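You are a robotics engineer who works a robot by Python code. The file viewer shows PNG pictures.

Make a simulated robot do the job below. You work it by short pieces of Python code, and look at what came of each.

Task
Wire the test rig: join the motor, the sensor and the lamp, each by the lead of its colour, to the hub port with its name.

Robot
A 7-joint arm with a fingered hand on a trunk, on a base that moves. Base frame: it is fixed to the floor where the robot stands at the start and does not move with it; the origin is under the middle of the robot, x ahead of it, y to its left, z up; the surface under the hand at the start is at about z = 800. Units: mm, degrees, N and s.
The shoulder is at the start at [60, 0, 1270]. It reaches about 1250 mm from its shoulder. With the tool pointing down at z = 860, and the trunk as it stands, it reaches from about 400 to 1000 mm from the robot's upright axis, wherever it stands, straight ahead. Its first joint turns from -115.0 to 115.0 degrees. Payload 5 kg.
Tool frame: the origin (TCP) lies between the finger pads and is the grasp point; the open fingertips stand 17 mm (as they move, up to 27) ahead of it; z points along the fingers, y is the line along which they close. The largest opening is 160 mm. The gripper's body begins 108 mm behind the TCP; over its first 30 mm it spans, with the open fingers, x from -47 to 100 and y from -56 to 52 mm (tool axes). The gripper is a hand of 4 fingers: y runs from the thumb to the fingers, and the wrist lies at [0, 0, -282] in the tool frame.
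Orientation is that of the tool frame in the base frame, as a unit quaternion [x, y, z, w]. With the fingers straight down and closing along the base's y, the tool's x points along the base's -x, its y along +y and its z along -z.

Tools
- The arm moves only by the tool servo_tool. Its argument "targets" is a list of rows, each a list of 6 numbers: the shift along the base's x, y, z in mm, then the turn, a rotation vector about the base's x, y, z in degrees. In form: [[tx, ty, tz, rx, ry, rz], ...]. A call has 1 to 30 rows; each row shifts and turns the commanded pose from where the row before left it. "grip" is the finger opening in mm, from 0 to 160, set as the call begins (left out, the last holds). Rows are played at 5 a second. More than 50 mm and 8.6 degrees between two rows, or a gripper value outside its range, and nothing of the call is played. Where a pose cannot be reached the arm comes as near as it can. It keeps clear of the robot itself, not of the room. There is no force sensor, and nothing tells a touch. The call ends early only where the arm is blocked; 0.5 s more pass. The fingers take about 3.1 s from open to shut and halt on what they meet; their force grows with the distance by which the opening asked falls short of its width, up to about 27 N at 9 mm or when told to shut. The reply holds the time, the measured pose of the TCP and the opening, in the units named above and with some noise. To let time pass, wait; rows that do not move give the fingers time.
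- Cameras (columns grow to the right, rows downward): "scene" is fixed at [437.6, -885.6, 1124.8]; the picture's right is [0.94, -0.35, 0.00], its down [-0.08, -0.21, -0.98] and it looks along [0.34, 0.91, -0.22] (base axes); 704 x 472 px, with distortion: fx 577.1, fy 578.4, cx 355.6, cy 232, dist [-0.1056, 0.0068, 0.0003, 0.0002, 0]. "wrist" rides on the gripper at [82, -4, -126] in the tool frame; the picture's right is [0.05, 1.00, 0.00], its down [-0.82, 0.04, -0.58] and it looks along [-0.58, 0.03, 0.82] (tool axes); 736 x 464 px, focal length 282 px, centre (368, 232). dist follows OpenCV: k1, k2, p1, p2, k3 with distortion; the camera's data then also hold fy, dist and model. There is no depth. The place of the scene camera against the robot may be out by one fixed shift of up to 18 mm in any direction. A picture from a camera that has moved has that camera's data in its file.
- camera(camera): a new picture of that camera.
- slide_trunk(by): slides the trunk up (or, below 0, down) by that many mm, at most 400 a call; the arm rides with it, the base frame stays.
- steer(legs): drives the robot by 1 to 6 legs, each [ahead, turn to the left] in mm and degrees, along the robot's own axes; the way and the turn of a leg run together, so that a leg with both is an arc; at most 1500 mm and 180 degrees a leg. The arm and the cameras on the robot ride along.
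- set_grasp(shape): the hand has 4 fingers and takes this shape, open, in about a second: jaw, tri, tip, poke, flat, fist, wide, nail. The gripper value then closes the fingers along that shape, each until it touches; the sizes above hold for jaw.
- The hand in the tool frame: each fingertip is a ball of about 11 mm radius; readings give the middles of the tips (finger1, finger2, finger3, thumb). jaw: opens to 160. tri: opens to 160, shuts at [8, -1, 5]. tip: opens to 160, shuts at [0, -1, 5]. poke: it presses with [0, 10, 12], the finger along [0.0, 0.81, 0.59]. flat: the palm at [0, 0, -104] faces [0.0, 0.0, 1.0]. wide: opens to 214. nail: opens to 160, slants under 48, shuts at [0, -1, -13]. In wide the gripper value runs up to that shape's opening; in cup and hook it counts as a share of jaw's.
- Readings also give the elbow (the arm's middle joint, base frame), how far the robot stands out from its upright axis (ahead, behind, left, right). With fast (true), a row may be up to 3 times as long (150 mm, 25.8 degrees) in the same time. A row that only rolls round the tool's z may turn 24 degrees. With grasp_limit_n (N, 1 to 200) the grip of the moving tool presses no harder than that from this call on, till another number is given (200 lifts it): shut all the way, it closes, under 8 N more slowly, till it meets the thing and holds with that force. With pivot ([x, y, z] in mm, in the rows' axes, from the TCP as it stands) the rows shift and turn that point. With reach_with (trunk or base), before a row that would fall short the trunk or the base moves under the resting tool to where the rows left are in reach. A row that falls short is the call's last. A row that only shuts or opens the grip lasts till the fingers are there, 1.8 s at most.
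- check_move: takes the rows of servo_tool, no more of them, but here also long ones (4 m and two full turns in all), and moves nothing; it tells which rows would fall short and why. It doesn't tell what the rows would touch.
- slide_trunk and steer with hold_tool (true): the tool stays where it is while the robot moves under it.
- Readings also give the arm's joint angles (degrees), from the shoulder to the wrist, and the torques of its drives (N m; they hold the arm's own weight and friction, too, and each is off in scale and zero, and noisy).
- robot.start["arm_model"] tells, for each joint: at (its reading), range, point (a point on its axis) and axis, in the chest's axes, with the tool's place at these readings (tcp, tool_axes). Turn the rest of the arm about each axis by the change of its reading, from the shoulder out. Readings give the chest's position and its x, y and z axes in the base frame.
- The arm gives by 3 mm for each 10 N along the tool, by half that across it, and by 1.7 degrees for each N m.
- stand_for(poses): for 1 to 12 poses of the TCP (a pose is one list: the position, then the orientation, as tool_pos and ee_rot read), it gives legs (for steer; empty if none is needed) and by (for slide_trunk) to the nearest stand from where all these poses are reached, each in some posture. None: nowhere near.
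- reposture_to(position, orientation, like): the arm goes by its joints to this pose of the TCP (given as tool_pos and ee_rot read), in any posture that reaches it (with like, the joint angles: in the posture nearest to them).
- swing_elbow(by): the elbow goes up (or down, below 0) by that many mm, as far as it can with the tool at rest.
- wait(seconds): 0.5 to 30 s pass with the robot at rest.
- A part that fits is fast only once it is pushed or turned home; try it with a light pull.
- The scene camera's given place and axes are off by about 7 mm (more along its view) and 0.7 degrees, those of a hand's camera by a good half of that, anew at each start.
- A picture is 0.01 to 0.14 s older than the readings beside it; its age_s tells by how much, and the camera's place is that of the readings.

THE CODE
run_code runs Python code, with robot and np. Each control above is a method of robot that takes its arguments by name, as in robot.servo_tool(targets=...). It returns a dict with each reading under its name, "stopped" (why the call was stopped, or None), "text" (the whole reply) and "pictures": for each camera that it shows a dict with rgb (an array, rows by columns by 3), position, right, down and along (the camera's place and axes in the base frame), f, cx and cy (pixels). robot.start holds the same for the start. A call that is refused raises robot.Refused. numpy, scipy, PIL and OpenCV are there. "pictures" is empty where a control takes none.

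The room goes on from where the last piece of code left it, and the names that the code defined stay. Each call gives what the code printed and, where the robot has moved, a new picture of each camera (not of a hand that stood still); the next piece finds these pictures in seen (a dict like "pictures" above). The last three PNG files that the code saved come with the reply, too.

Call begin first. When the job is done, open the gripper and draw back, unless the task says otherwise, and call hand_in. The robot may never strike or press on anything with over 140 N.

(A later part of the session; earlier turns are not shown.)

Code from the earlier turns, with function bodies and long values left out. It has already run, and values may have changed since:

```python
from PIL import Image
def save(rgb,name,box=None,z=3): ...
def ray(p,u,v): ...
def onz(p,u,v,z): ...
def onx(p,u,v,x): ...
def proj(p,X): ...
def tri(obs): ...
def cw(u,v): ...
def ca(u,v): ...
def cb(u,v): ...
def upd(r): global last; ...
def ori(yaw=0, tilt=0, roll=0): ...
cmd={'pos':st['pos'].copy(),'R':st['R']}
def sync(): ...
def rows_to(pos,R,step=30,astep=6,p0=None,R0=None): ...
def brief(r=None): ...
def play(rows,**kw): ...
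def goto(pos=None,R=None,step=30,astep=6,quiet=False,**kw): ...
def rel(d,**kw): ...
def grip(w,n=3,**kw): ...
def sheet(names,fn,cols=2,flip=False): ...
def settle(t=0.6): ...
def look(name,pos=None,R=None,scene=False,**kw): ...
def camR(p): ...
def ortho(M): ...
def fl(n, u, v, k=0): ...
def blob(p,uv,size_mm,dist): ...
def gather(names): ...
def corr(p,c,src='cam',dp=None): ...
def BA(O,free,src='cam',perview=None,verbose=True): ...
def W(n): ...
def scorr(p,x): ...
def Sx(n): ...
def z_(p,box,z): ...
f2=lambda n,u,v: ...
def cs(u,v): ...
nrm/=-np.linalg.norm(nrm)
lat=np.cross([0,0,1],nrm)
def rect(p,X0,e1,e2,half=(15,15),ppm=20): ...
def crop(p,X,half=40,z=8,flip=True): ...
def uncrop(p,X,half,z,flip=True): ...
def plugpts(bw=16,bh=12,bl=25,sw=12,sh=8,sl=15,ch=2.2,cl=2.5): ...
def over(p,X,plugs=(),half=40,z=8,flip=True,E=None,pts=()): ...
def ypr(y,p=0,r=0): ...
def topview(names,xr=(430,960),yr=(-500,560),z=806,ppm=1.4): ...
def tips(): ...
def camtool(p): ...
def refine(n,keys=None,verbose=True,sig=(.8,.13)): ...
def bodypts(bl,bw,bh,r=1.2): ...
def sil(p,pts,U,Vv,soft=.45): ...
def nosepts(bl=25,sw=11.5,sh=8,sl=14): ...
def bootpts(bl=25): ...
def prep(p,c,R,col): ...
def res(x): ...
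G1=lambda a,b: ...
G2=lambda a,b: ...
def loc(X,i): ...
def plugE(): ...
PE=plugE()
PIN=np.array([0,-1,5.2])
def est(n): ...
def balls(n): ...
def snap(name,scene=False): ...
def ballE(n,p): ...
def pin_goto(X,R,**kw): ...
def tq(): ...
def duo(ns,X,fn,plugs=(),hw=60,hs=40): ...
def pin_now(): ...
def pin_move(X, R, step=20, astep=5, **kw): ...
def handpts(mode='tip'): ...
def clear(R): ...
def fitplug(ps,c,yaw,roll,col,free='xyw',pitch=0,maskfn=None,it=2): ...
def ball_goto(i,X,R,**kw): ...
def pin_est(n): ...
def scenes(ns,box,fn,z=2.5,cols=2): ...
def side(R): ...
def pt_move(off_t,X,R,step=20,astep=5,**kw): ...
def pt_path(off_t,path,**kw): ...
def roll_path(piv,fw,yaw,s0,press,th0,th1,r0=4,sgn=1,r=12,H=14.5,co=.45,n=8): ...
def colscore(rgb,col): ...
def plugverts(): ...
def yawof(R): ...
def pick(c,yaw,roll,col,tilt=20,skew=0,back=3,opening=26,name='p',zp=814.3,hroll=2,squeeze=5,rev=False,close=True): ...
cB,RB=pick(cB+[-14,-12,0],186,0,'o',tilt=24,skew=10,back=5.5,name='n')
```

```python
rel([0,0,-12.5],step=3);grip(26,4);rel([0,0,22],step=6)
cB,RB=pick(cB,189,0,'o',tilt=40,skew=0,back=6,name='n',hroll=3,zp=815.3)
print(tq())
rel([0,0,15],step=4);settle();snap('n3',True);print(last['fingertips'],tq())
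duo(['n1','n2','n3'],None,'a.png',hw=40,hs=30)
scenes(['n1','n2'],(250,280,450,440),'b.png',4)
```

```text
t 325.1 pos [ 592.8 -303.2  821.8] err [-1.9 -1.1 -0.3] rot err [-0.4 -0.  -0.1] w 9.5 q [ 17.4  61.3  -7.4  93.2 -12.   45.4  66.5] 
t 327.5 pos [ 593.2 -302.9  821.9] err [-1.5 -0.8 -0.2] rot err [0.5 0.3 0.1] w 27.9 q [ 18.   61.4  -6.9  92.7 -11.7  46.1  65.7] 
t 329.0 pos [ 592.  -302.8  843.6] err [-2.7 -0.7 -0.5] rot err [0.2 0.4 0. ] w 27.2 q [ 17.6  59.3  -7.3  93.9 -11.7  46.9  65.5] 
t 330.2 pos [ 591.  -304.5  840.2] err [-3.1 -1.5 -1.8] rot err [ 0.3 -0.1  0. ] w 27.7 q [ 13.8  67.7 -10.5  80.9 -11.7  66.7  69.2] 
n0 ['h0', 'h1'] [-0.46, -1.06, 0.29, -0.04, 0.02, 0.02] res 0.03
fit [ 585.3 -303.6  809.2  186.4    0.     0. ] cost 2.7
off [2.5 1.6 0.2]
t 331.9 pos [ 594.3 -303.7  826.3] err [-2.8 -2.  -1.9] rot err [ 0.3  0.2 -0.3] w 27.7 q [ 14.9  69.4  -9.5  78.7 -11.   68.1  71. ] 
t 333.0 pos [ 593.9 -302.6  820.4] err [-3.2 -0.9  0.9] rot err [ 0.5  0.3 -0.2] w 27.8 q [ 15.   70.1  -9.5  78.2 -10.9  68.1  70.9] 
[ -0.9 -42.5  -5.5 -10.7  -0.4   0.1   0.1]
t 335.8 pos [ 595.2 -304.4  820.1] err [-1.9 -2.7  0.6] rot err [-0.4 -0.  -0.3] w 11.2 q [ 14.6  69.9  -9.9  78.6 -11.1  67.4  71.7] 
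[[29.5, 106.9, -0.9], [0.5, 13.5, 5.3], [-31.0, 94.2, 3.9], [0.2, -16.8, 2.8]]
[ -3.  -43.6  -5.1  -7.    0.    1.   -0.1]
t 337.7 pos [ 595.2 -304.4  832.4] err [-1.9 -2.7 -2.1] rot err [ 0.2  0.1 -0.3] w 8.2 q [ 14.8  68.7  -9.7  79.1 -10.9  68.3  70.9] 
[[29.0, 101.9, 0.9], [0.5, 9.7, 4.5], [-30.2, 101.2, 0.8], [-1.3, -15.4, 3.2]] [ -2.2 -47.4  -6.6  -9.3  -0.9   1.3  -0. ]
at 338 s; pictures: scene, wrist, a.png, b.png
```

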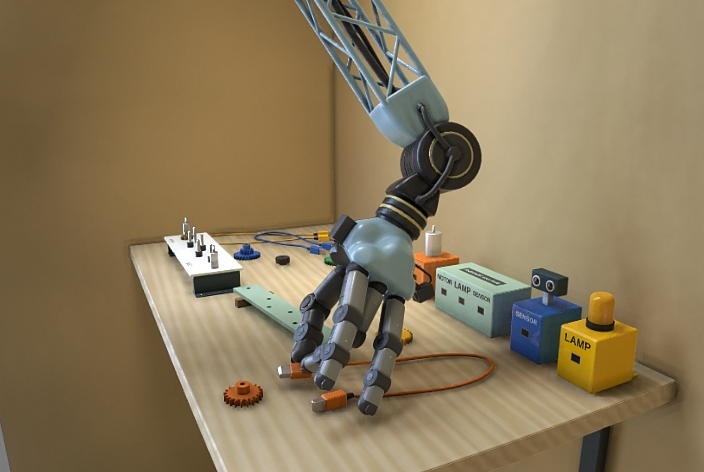

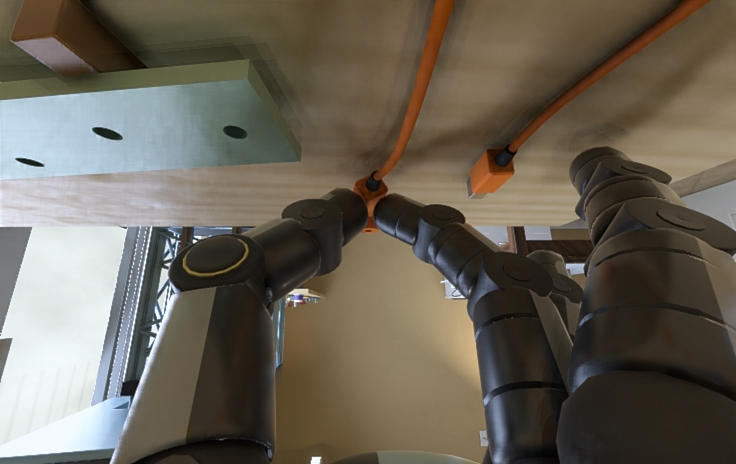

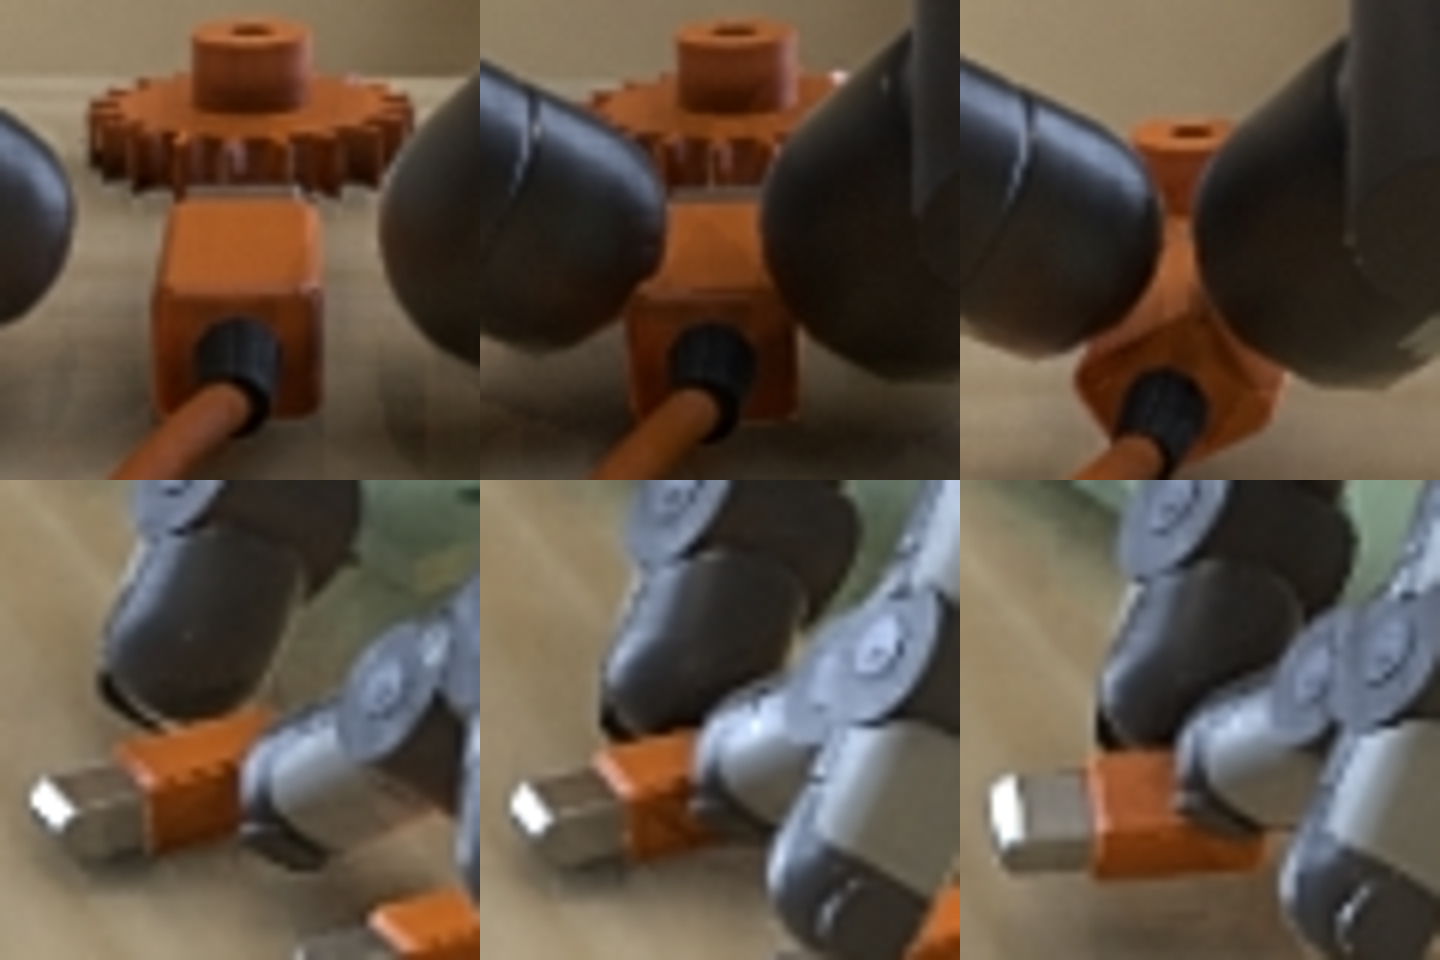

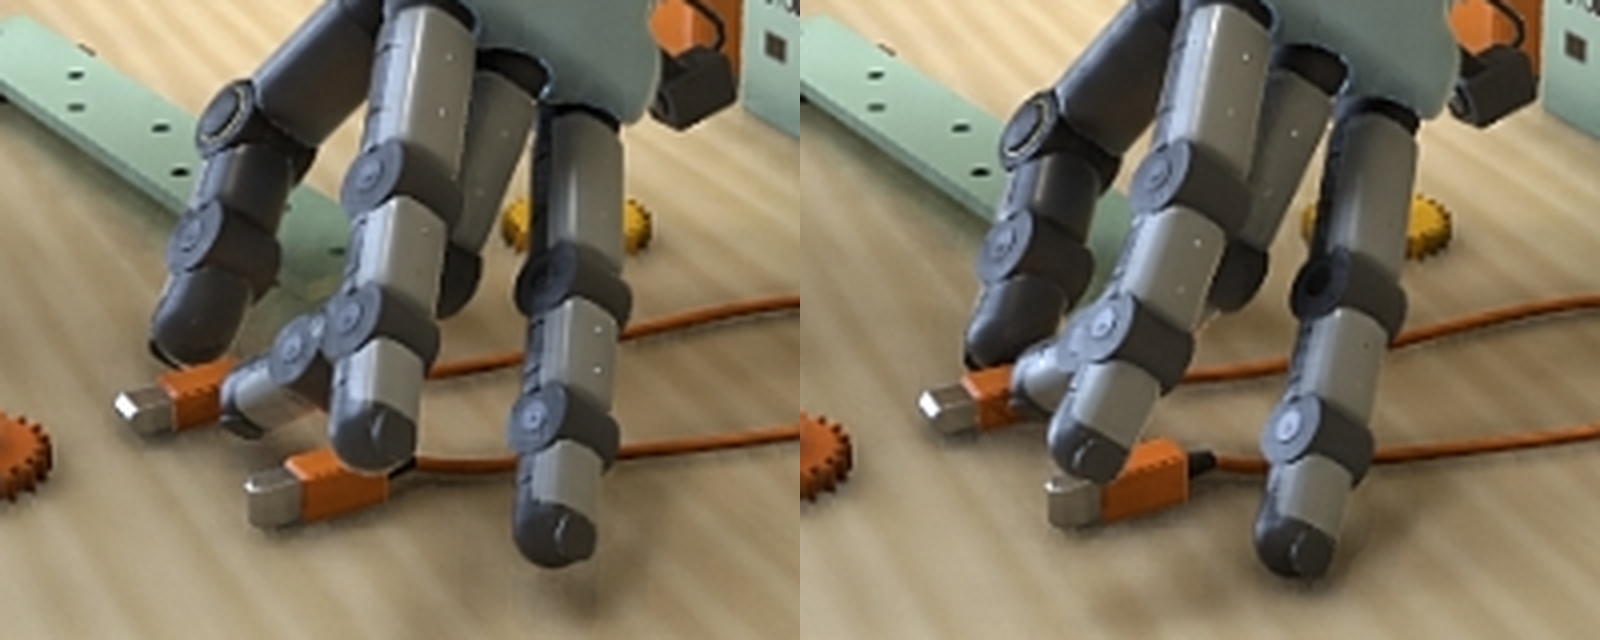

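```python
pin_move(pin_now()+[0,-10,30],ori(186,40,18),step=8);settle(2);snap('q1',True);print(last['width'])
pin_move(pin_now()+[0,-10,30],ori(186,40,33),step=8);settle(2);snap('q2',True);print(last['width'])
settle(8);snap('q3',True);print(last['width'])
duo(['q1','q2','q3'],None,'a.png',hw=40,hs=30)
```

```text
t 339.7 pos [ 594.1 -311.6  862.4] err [-2.9 -1.  -2.1] rot err [ 0.2 -0.  -0.4] w 3.8 q [  6.6  66.2 -17.   84.4 -14.4  64.   82.9] 
4.0
t 343.3 pos [ 594.1 -320.1  892.9] err [-2.8 -0.5 -1.4] rot err [ 0.4 -0.1 -0.4] w 4.3 q [ -1.   66.  -23.2  87.8 -19.1  62.1  95.6] 
4.3
4.3
at 353 s; pictures: scene, wrist, a.png
```

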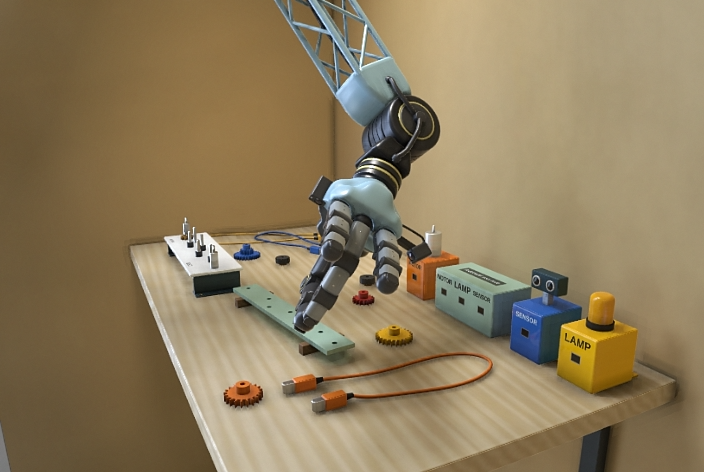

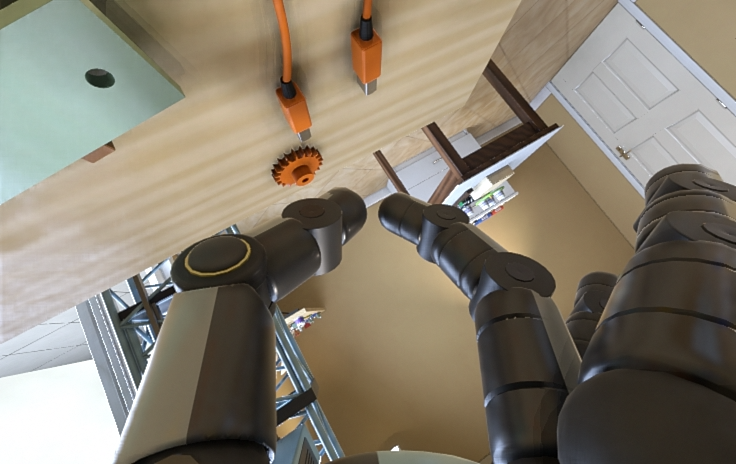

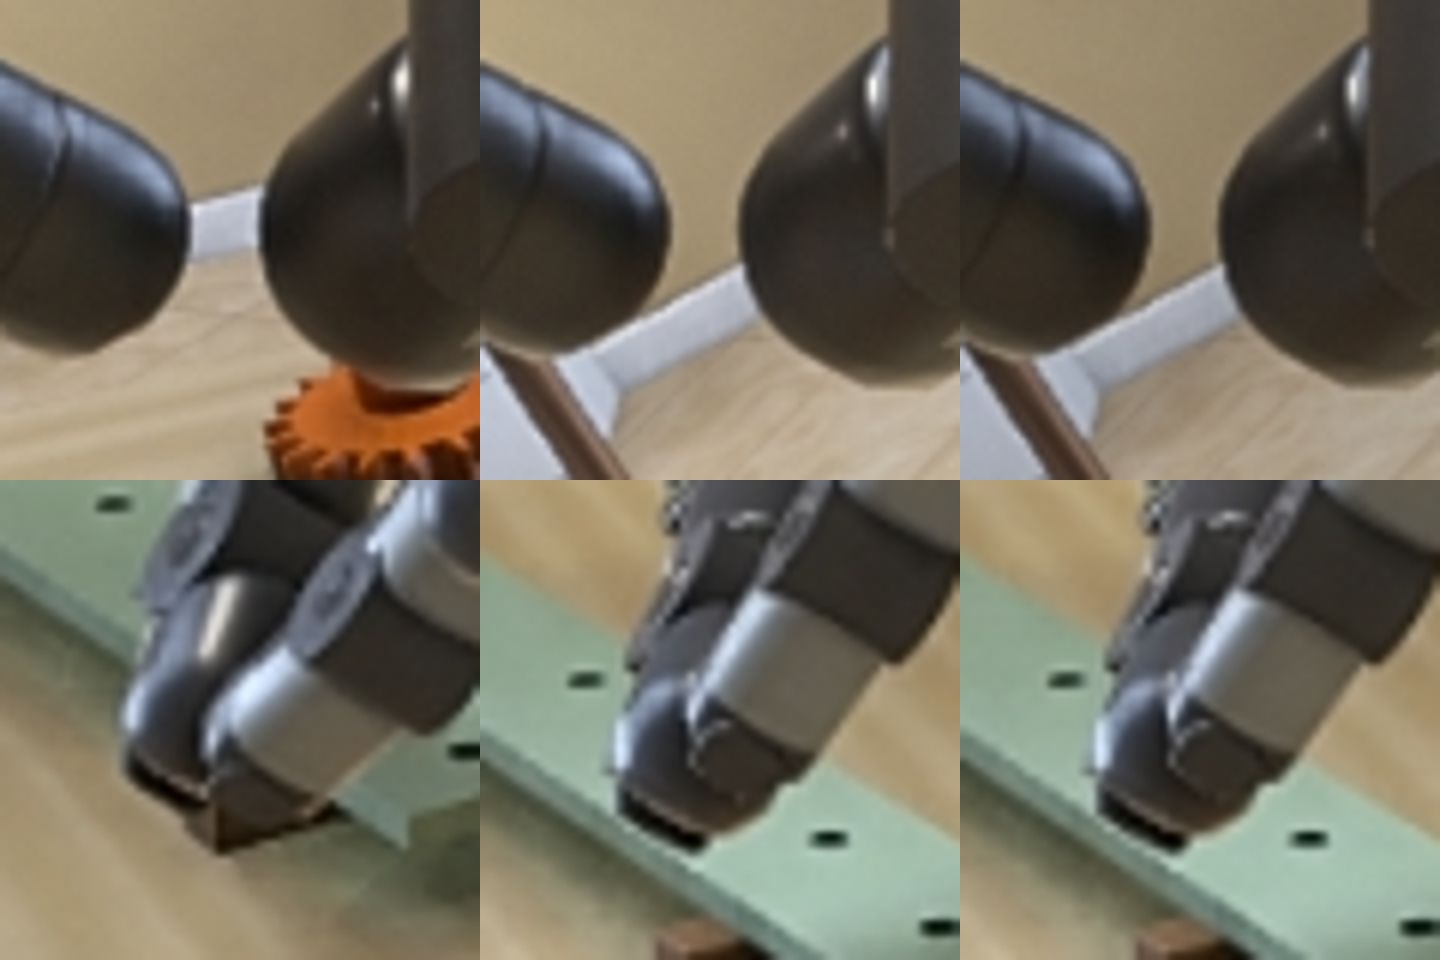

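```python
pin_move([620,-380,930],ori(186,10,0),grip=30)
for shp in ['nail','tri','poke','fist']:
    upd(robot.set_grasp(shape=shp));print(shp,last['width'],last['fingertips'])
    for g in [14,0]:
        play([[0]*6]*12,grip=g);settle(1);print('  ',g,last['width'],last['fingertips'])
        snap(shp+str(g),True)
upd(robot.set_grasp(shape='tip'));grip(26,12)
sheet(['nail14','nail0','tri14','poke14'],'a.png',flip=True)
scenes(['nail14','nail0','tri14','poke14'],(250,150,500,380),'b.png',3)
```

```text
t 355.8 pos [ 619.1 -380.   933.5] err [-1.9  0.9 -1.6] rot err [0.1 0.6 0.3] w 28.6 q [30.1 50.  -2.1 93.8 -6.5 44.8 57.2] 
nail 160.2 [[29.2, 124.9, -15.3], [0.1, 88.6, 7.0], [-30.0, 125.0, -15.2], [-0.2, -88.7, 5.8]]
   14 14.1 [[30.0, 124.0, -15.5], [-0.3, 17.4, -12.2], [-30.2, 122.7, -13.5], [0.6, -19.7, -14.4]]
   0 0.1 [[29.2, 94.6, 4.7], [0.4, 5.2, -12.1], [-30.3, 93.9, 4.4], [0.2, -10.6, -15.4]]
tri 158.6 [[29.8, 90.6, 6.1], [-0.3, 83.8, 8.3], [-29.9, 122.6, -13.9], [0.2, -87.8, 6.1]]
   14 14.1 [[29.8, 16.8, 6.7], [-0.2, 17.4, 7.0], [-30.0, 123.6, -15.1], [0.0, -20.2, 4.3]]
   0 0.3 [[30.3, -9.2, -1.4], [-0.3, 9.2, 7.3], [-30.1, 97.1, 2.7], [0.4, -6.3, 2.3]]
poke 0.3 [[30.0, 13.0, -37.5], [-0.2, 14.6, -35.8], [-30.6, 9.6, -37.8], [0.2, 4.9, 3.9]]
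   14 0.3 [[29.1, 13.5, -38.7], [-0.1, 14.5, -40.0], [-29.6, 13.7, -39.9], [0.6, 0.7, 4.1]]
   0 0.3 [[29.1, 13.5, -38.7], [-0.1, 14.5, -40.0], [-29.6, 13.7, -39.9], [0.6, 0.7, 4.1]]
fist 0.3 [[30.0, -49.2, -115.9], [0.0, 2.9, 10.1], [-30.3, -49.9, -119.3], [-0.3, -10.6, 1.6]]
   14 0.3 [[30.0, -49.2, -115.9], [0.0, -0.3, 8.3], [-30.3, -49.9, -119.3], [-0.2, -13.0, -0.1]]
   0 0.3 [[30.0, -49.2, -115.9], [0.0, -0.3, 8.3], [-30.3, -49.9, -119.3], [-0.2, -13.0, -0.1]]
t 415.1 pos [ 619.6 -381.7  932.7] err [-1.4 -0.8 -2.4] rot err [ 0.4 -0.2  0.1] w 24.8 q [30.6 49.8 -1.8 94.2 -6.3 44.2 56.8]
at 415 s; pictures: scene, wrist, a.png, b.png
```

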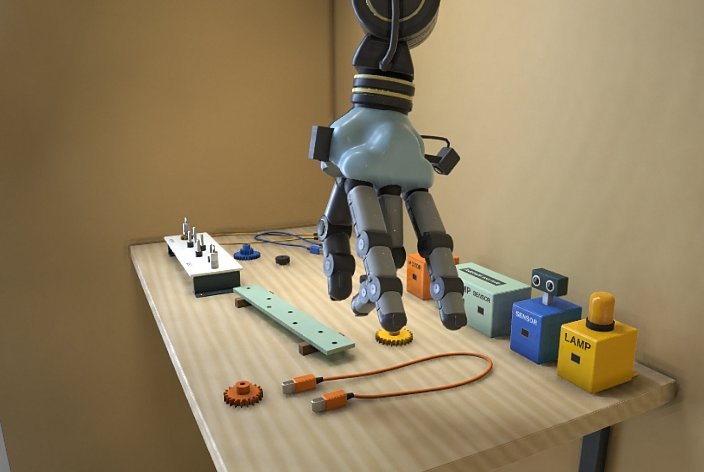

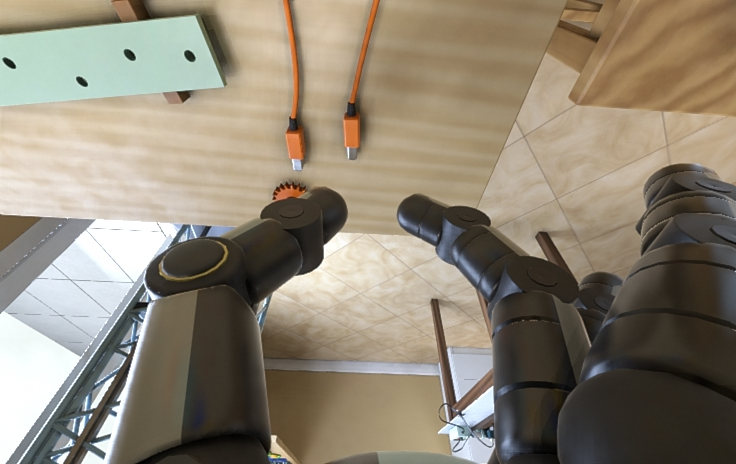

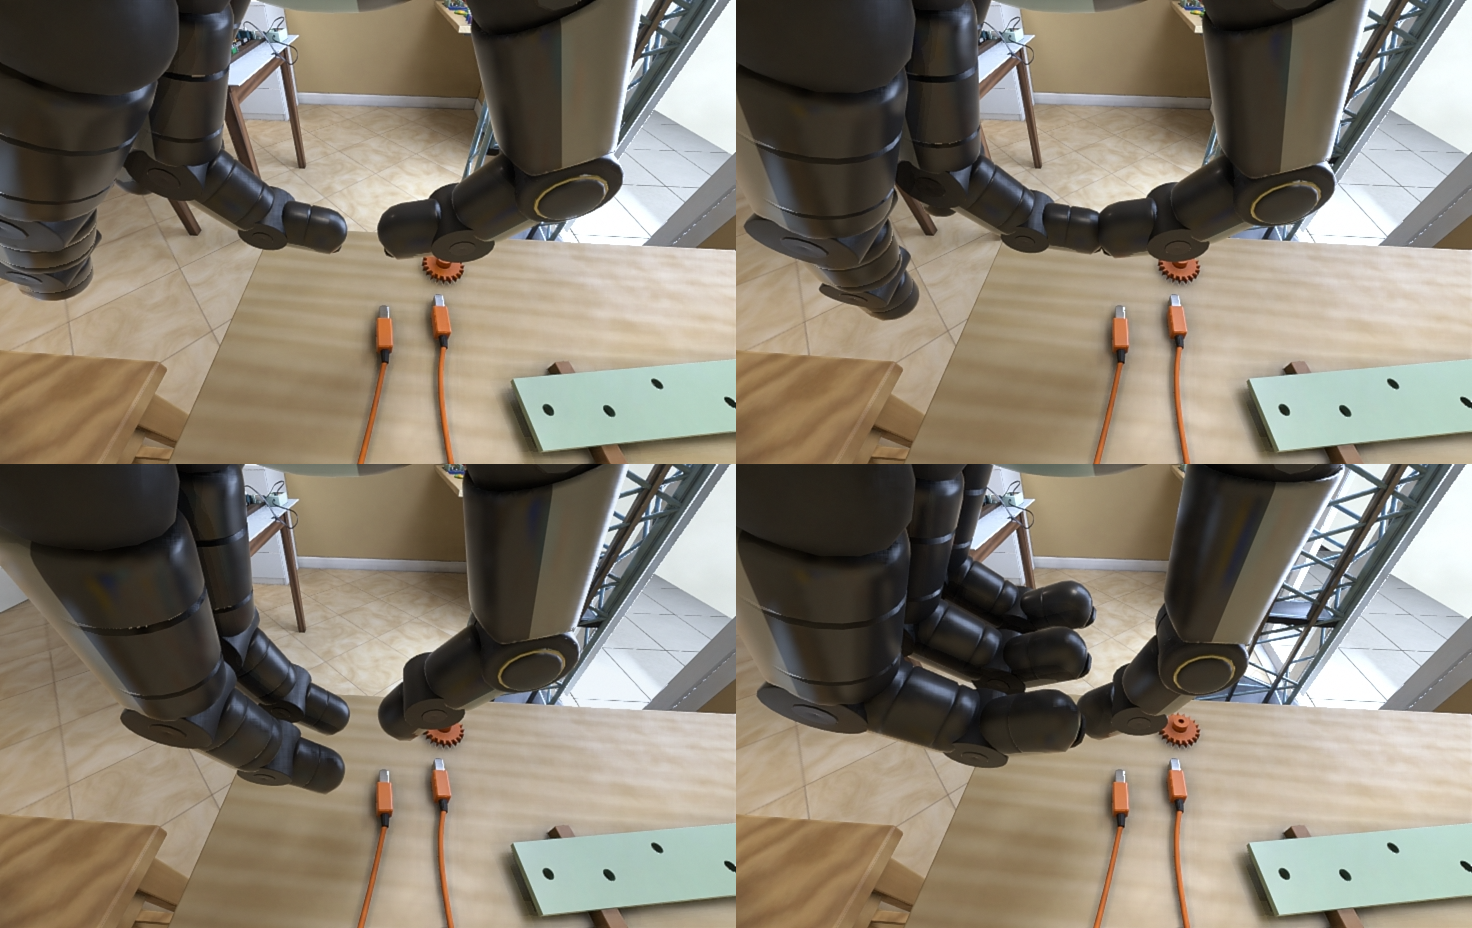

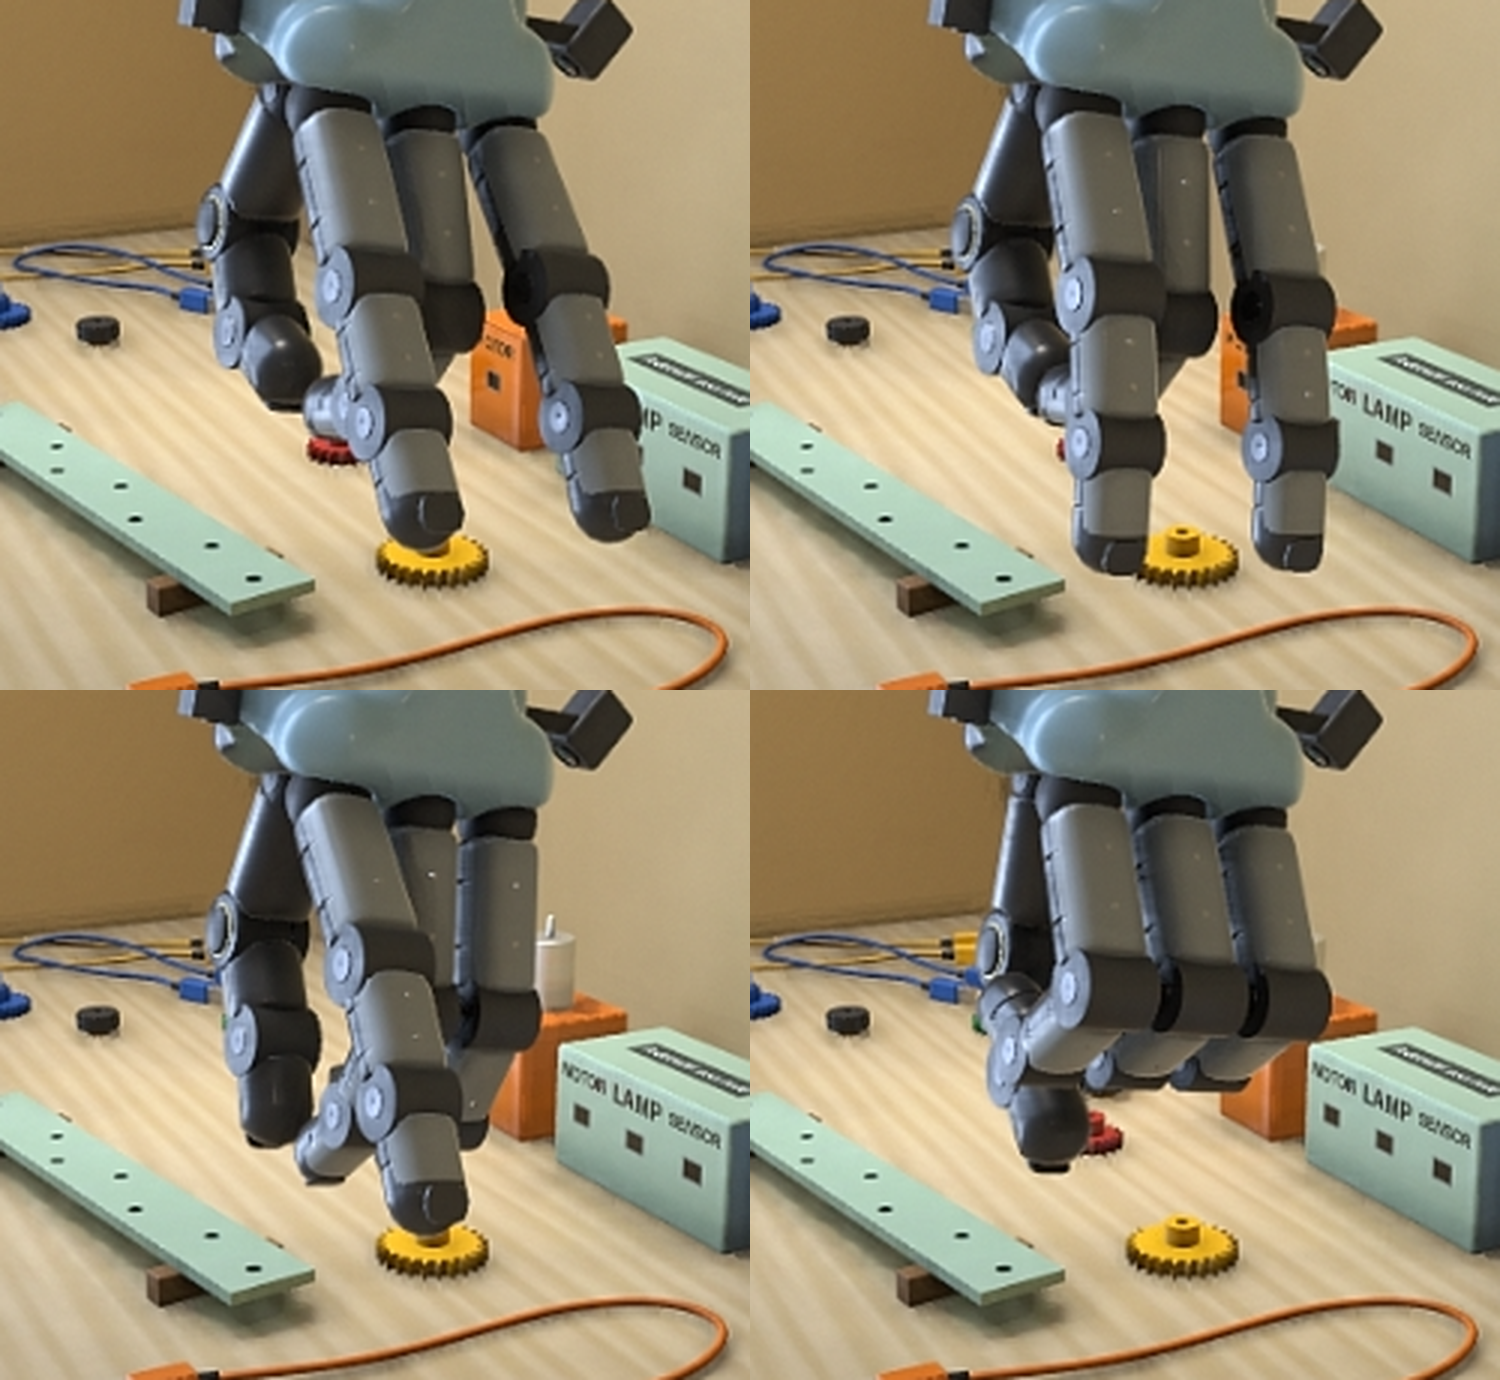

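```python
grip(110,6);settle();FT=np.array(last['fingertips']);TH=FT[3].copy()
R1=ori(184,0,5)
X0=np.array([603,-345,842.]);pt_move(TH,X0,R1,step=15);settle();snap('k4',True);refine('k4')
cA,RA=fitplug([W('k4')],[603,-367,810.3],184,90,'o');hA,sd=side(RA);yawA=yawof(RA)
off=X0-balls('k4')[3];print(off,tq())
piv=cA-sd*6.25+hA*1;piv[2]=803;piv=piv+off
R1=ori(yawA,0,5)
def bc(f,z): return piv-sd*f+np.array([0,0,z])
pt_move(TH,bc(-3,33),R1,step=6)
pt_move(TH,bc(-3,21.5),R1,step=2);settle();snap('r0',True);print(tq())
for i,(f,z) in enumerate([(4,22),(8,22.3),(11,22.3),(14,22),(17,21.3)]):
    pt_move(TH,bc(f,z),R1,step=1.5);snap('r%d'%(i+1),True);print(tq(),last['fingertips'][3])
def strip(ns,X,fn,hw=40,z=4,cols=3,scene=False):
    A=[over(Sx(n) if scene else W(n),X,(),hw,z,not scene) for n in ns]
    while len(A)%cols: A.append(np.zeros_like(A[0]))
    Image.fromarray(np.vstack([np.hstack(A[i:i+cols]) for i in range(0,len(A),cols)])).save(fn)
strip(['r%d'%i for i in range(6)],cA-sd*6,'a.png',40,6)
```

```text
t 418.1 pos [ 619.6 -381.7  932.7] err [-1.4 -0.8 -2.4] rot err [ 0.4 -0.2  0.1] w 107.0 q [30.6 49.8 -1.8 94.2 -6.3 44.2 56.8] 
t 420.6 pos [ 606.  -412.9  849.9] err [-1.5 -0.5 -1.6] rot err [0.4 0.4 0.1] w 107.0 q [34.  54.3 -2.1 99.7 -5.2 23.5 55.3] 
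k4 no landmarks
fit [ 604.3 -366.3  810.3  189.2    0.    90. ] cost 8.2
[ 1.2  1.6 -0.1] [ -1.9 -43.7  -3.3 -10.3  -0.3   0.3  -0. ]
t 422.3 pos [ 613.2 -428.7  844. ] err [-1.4 -0.4 -1.5] rot err [0.2 0.2 0.1] w 107.0 q [36.  55.5 -0.6 97.6 -7.1 23.7 50.8] 
t 423.8 pos [ 613.4 -428.2  834. ] err [-1.2  0.1  0. ] rot err [0.5 0.2 0.1] w 107.5 q [36.2 56.4 -0.5 97.1 -6.9 23.4 50.6] 
[ -1.3 -40.9  -3.6  -7.6  -0.3   0.3  -0.2]
t 425.7 pos [ 612.7 -422.4  836.5] err [-0.8 -1.   2. ] rot err [ 0.6  0.1 -0. ] w 109.9 q [35.9 56.2 -0.4 97.7 -6.7 23.1 50.8] 
[ -3.8 -40.8  -2.2  -7.6  -0.1   0.2  -0.1] [0.5, -68.4, 4.3]
t 426.9 pos [ 610.8 -418.9  835. ] err [-2.  -1.4  0.2] rot err [ 0.7  0.2 -0.1] w 110.7 q [36.2 56.2  0.3 98.1 -8.6 23.  52.7] 
[ -1.3 -41.6  -3.3  -7.   -0.4   0.2  -0.2] [-0.3, -68.4, 4.1]
t 428.1 pos [ 610.8 -415.9  834.5] err [-1.5 -1.4 -0.3] rot err [0.6 0.3 0.1] w 110.2 q [35.7 56.1  0.  98.6 -8.6 22.6 53. ] 
[ -2.6 -43.   -2.7  -9.4  -0.3   0.1  -0.1] [0.1, -67.8, 4.0]
t 429.0 pos [ 609.9 -412.2  834. ] err [-2.  -0.7 -0.5] rot err [0.6 0.3 0.1] w 110.2 q [35.4 56.  -0.1 98.9 -8.6 22.2 53.2] 
[ -2.2 -42.9  -2.6  -9.1  -0.4   0.2  -0.1] [0.1, -67.8, 4.0]
t 430.2 pos [ 608.7 -408.4  832.8] err [-2.7  0.2 -1. ] rot err [ 0.3  0.2 -0. ] w 110.2 q [34.9 55.9 -0.4 99.5 -8.6 21.6 53.5] 
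[ -2.5 -43.7  -3.3  -7.9   0.    0.2  -0. ] [0.1, -67.8, 4.0]
at 430 s; pictures: scene, wrist, a.png
```

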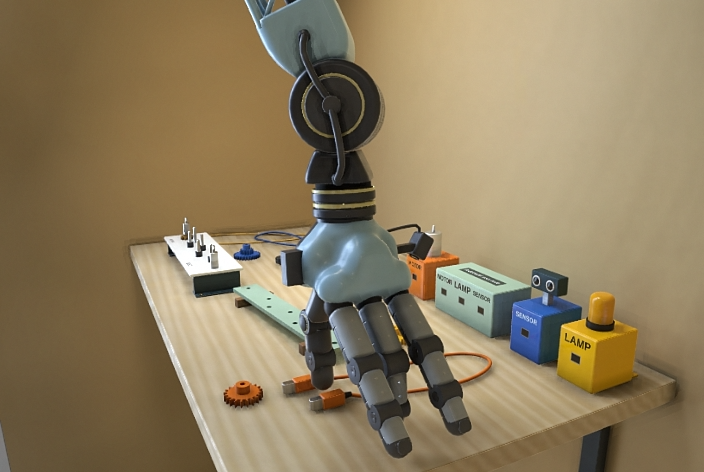

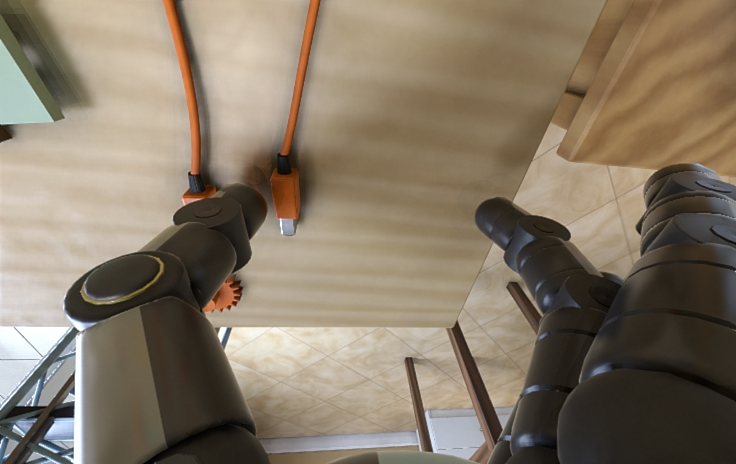

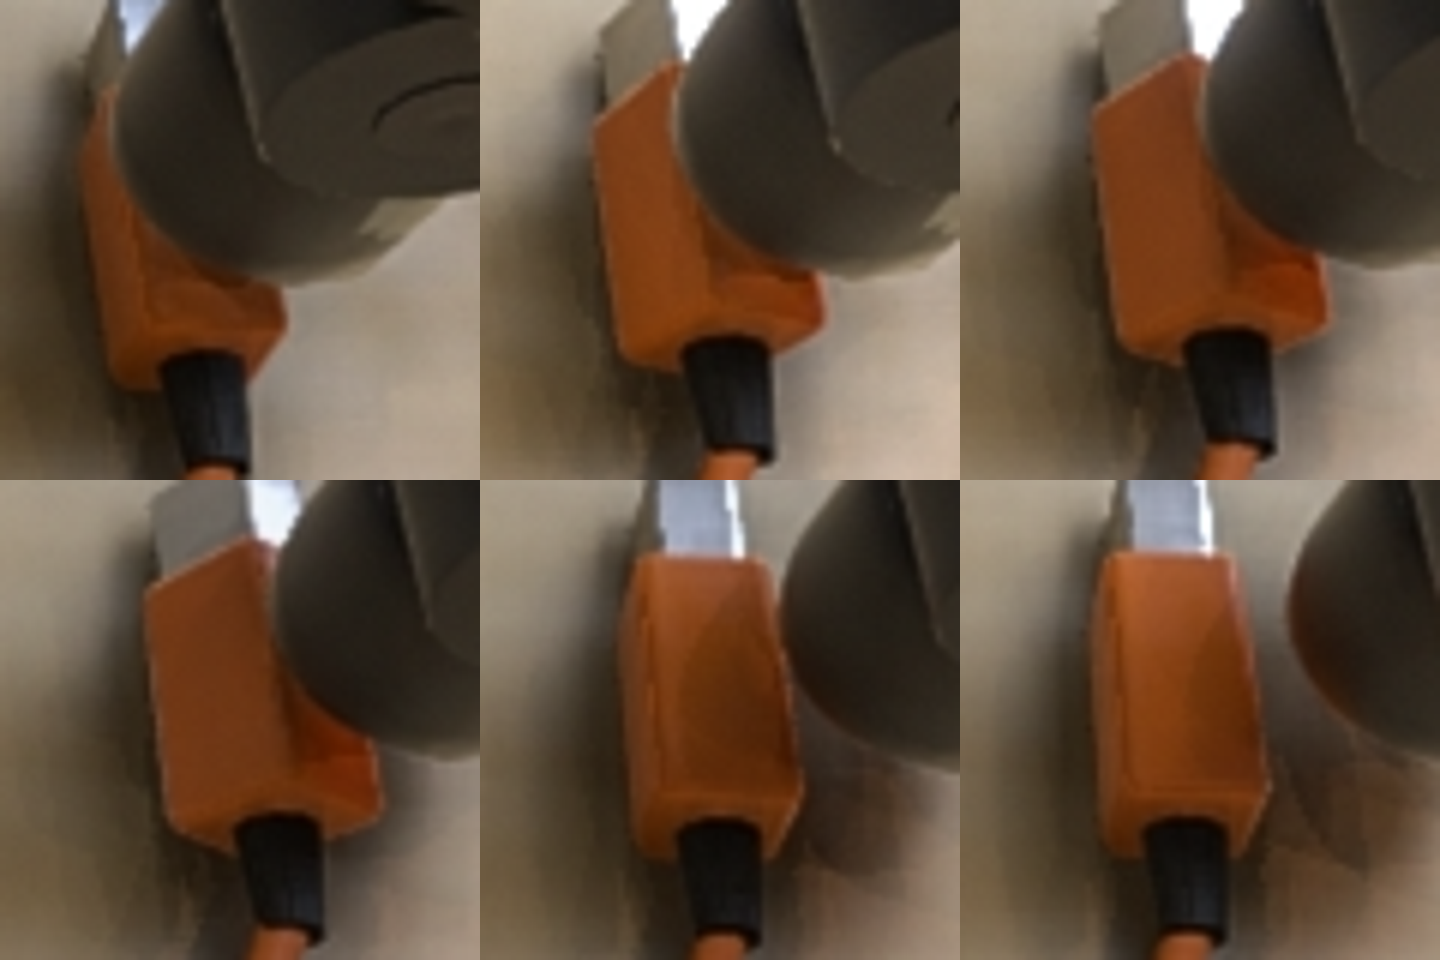

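```python
rel([0,0,12],step=4,quiet=True);settle();snap('k4',True)
cA2,RA=fitplug([Sx('k4')],cA-sd*3,189,90,'o');cA1,_=fitplug([Sx('r0')],cA,189,90,'o')
cA3,RA=fitplug([W('k4')],cA-sd*3,189,90,'o')
piv=piv+sd*((cA2-cA1)@sd);print((cA2-cA1)@sd,(cA3-cA)@sd)
pt_move(TH,bc(-6,33),R1,step=6)
pt_move(TH,bc(-6,21.3),R1,step=2);settle();snap('r0',True);print(tq())
for i,(f,z) in enumerate([(2,22),(7,22),(11.5,21),(15,19),(18,16)]):
    pt_move(TH,bc(f,z),R1,step=1.5);snap('r%d'%(i+1),True);print(tq(),last['fingertips'][3])
strip(['r%d'%i for i in range(6)],cA-sd*10,'a.png',40,6)
```

```text
fit [ 604.  -362.8  810.3  185.5    0.    90. ] cost 2.2
fit [ 604.2 -366.8  810.3  180.6    0.    90. ] cost 1.9
fit [ 603.6 -363.1  810.3  188.     0.    90. ] cost 9.5
-4.004484803069499 -3.188706769081053
t 432.9 pos [ 613.8 -427.9  843. ] err [-0.6 -0.6 -2.5] rot err [0.4 0.2 0.2] w 110.2 q [36.4 55.7  0.  97.5 -8.4 23.9 52. ] 
t 434.4 pos [ 614.  -428.7  835.7] err [-0.4 -1.4  1.9] rot err [0.8 0.4 0.1] w 109.9 q [36.8 56.8  0.3 96.7 -8.2 23.9 51.5] 
[ -2.  -40.1  -2.7  -7.5  -0.3   0.1   0.1]
t 436.5 pos [ 611.2 -421.2  835.2] err [-1.9 -1.8  0.7] rot err [ 0.8  0.2 -0.1] w 109.7 q [36.3 56.3  0.2 97.8 -8.  23.2 52. ] 
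[ -1.8 -39.7  -4.4  -7.1  -0.2   0.6  -0.2] [-0.5, -66.9, 3.9]
t 438.2 pos [ 611.4 -414.9  833.7] err [-0.9 -0.4 -0.8] rot err [ 0.7  0.3 -0. ] w 110.5 q [35.7 56.2 -0.1 98.5 -8.  22.7 52.4] 
[ -2.3 -42.7  -3.1  -6.2  -0.5   0.1  -0.1] [0.8, -68.4, 4.5]
t 439.4 pos [ 609.7 -409.7  833.3] err [-1.9  0.4 -0.2] rot err [0.6 0.3 0.1] w 110.0 q [35.2 56.  -0.3 99.  -7.9 22.3 52.7] 
[ -3.2 -41.4  -3.1  -8.2  -0.2  -0.   -0.1] [0.0, -66.3, 3.8]
t 440.5 pos [ 608.1 -406.5  830.4] err [-3.   0.1 -1.1] rot err [0.6 0.3 0.1] w 110.0 q [34.8 56.1 -0.5 99.4 -7.9 21.7 52.9] 
[ -1.5 -44.4  -4.   -9.5  -0.3   0.2  -0.1] [-0.1, -67.8, 4.1]
t 441.7 pos [ 609.  -405.4  827.6] err [-1.6 -1.8 -0.9] rot err [ 0.3  0.2 -0. ] w 109.6 q [34.3 56.3 -0.8 99.7 -7.9 21.1 53.3] 
[ -2.9 -44.   -2.7  -7.8  -0.3   0.1   0.1] [-0.1, -67.8, 4.1]
at 442 s; pictures: scene, wrist, a.png
```

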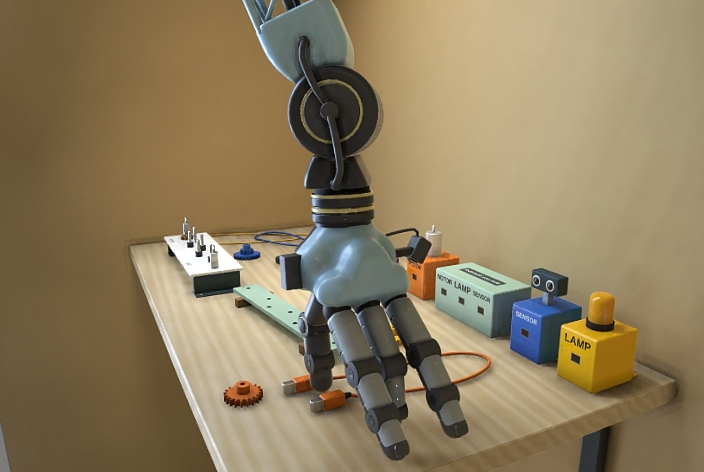

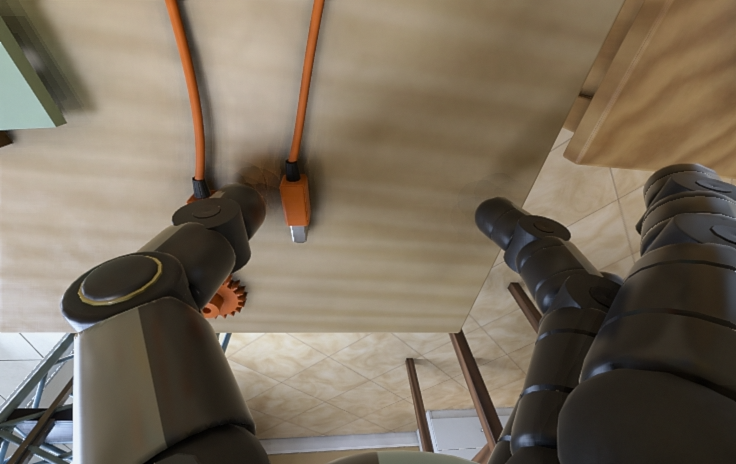

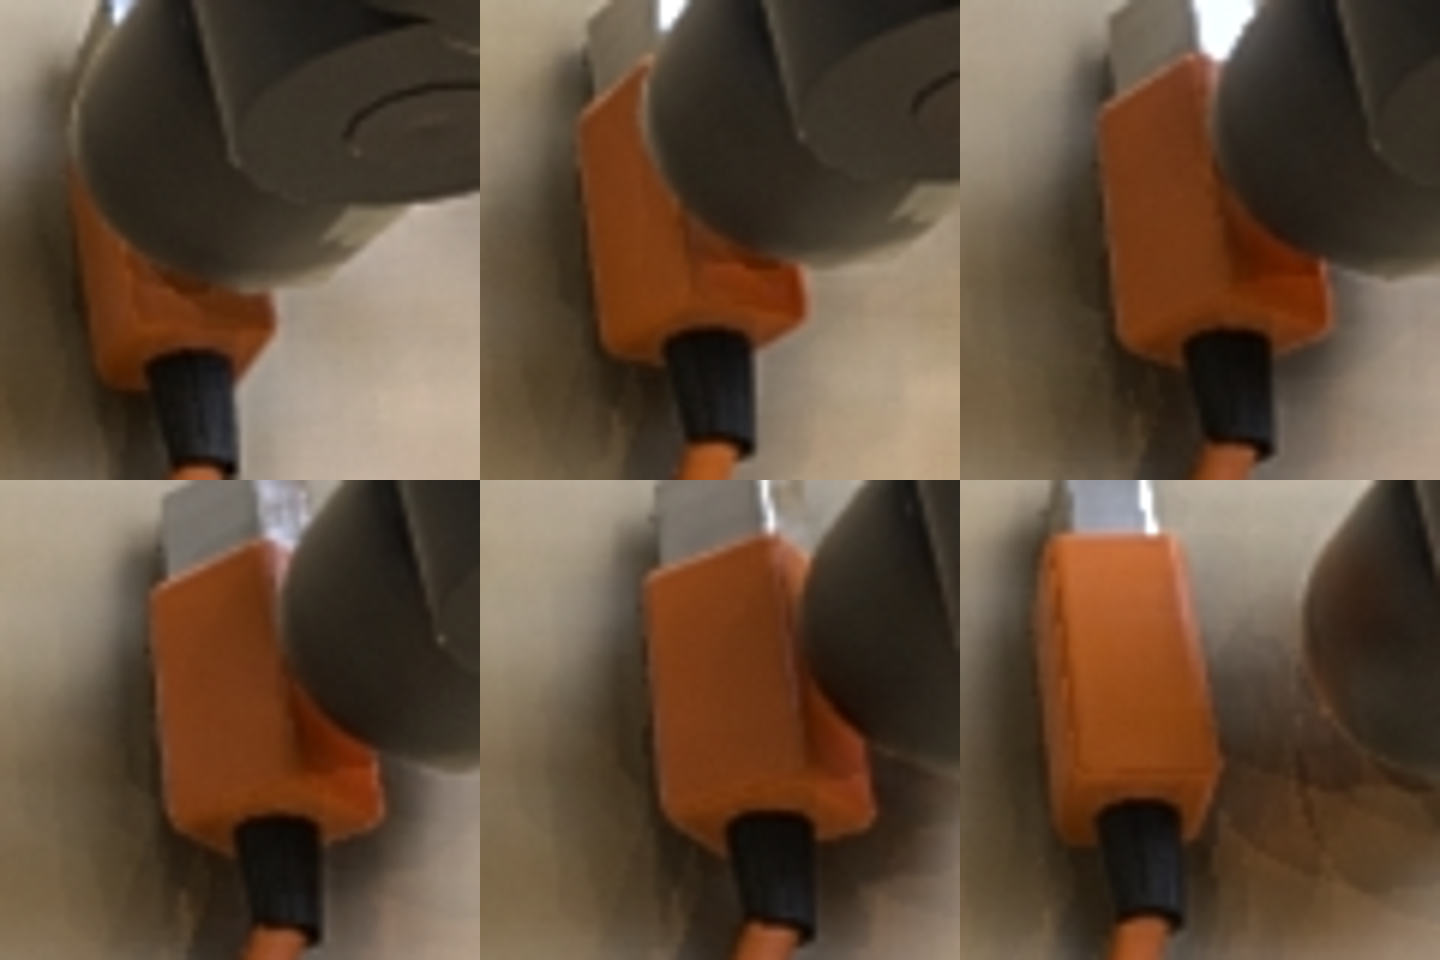

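```python
rel([0,0,25],step=6,quiet=True);grip(22,6)
def UV(u,v,z): return nrm*u+lat*v+np.array([0,0,z])
def toUV(X): X=np.array(X);return np.array([X@nrm,X@lat,X[2]])
HD=5.3
cA,RA=pick([604,-362,810],188,90,'o',tilt=8,back=1,opening=22,name='p')
rel([0,0,20],step=5);settle();snap('p3',True);print(last['width'])
def chk(way,step=50,astep=8):
    rows=[];p0=cmd['pos'];R0=cmd['R']
    for X,R in way:
        p=np.array(X,float)-R.apply(PIN);rows.append(list(np.r_[p-p0,np.degrees((R*R0.inv()).as_rotvec())]));p0=p;R0=R
    print(robot.check_move(targets=[[float(x) for x in q] for q in rows])['text'])
chk([([615,-330,930],ori(188,8,60)),([615,-330,1080],ori(188,8,90)),([660,-400,1080],ori(-85,8,90)),(UV(770,-440,1080),ori(HD,8,90)),(UV(770,-440,930),ori(HD,8,90)),(UV(770,-400,860),ori(HD,8,40)),(UV(770,-390,820),ori(HD,8,2))])
```

```text
t 446.7 pos [ 609.1 -405.2  850.8] err [-1.5 -1.6 -2.7] rot err [ 0.3  0.2 -0. ] w 21.8 q [ 34.4  53.9  -0.8 100.6  -7.6  22.6  52.9] 
t 447.7 pos [ 604.4 -363.   857.7] err [-1.4 -0.4 -3.5] rot err [0.4 0.1 0.3] w 21.8 q [28.5 54.3 -3.4 98.6 -6.8 32.6 57.2] 
t 448.7 pos [ 603.6 -363.7  840.9] err [-2.2 -1.1 -2.3] rot err [0.5 0.2 0.3] w 21.8 q [28.4 56.1 -3.5 97.8 -6.6 31.7 57.2] 
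p0 ['h0'] [1.12, -0.09, -0.45, -0.02, -0.07, -0.04] res 0.02
fit [ 602.9 -363.7  810.3  187.1    0.    90. ] cost 11.9
off [1.2 0.9 1.7]
t 450.3 pos [ 602.1 -364.4  829.4] err [-3.8 -1.  -1.5] rot err [0.4 0.3 0.2] w 21.8 q [29.  57.2 -3.  97.4 -7.4 31.1 58.5] 
t 451.4 pos [ 604.3 -363.   819.8] err [-1.6  0.4 -1.4] rot err [0.4 0.3 0.4] w 22.1 q [28.9 58.1 -3.  97.  -7.3 30.7 58.5] 
[ -1.5 -43.4  -2.6  -7.8  -0.4   0.5  -0.1]
t 454.1 pos [ 603.  -364.6  819.3] err [-2.9 -1.2 -1.9] rot err [0.4 0.1 0.4] w 10.2 q [28.9 58.1 -3.  97.  -7.3 30.6 58.5] 
[[30.7, 99.0, 4.4], [0.3, 13.9, 6.2], [-29.9, 95.6, 4.2], [-0.8, -17.7, 3.0]]
t 456.0 pos [ 604.  -364.5  840.7] err [-1.9 -1.1 -0.5] rot err [0.3 0.1 0.4] w 10.3 q [28.8 56.1 -3.1 97.8 -7.1 31.7 58.2] 
10.3
would fall short: row 3, 4, 5, 6, 7 (row 3: joint 5, 7 at its end (1 is at the shoulder); short by 40.0 mm and 42.0 degrees; another posture of the arm reaches the last pose; with reach_with the robot looks for a place from which the rows are in reach)
fingertips at the last pose, as now bent (base frame): [[761.0, -221.0, 820.0], [799.0, -303.0, 819.0], [821.0, -221.0, 827.0], [802.0, -334.0, 820.0]]
at 457 s; pictures: scene, wrist
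```

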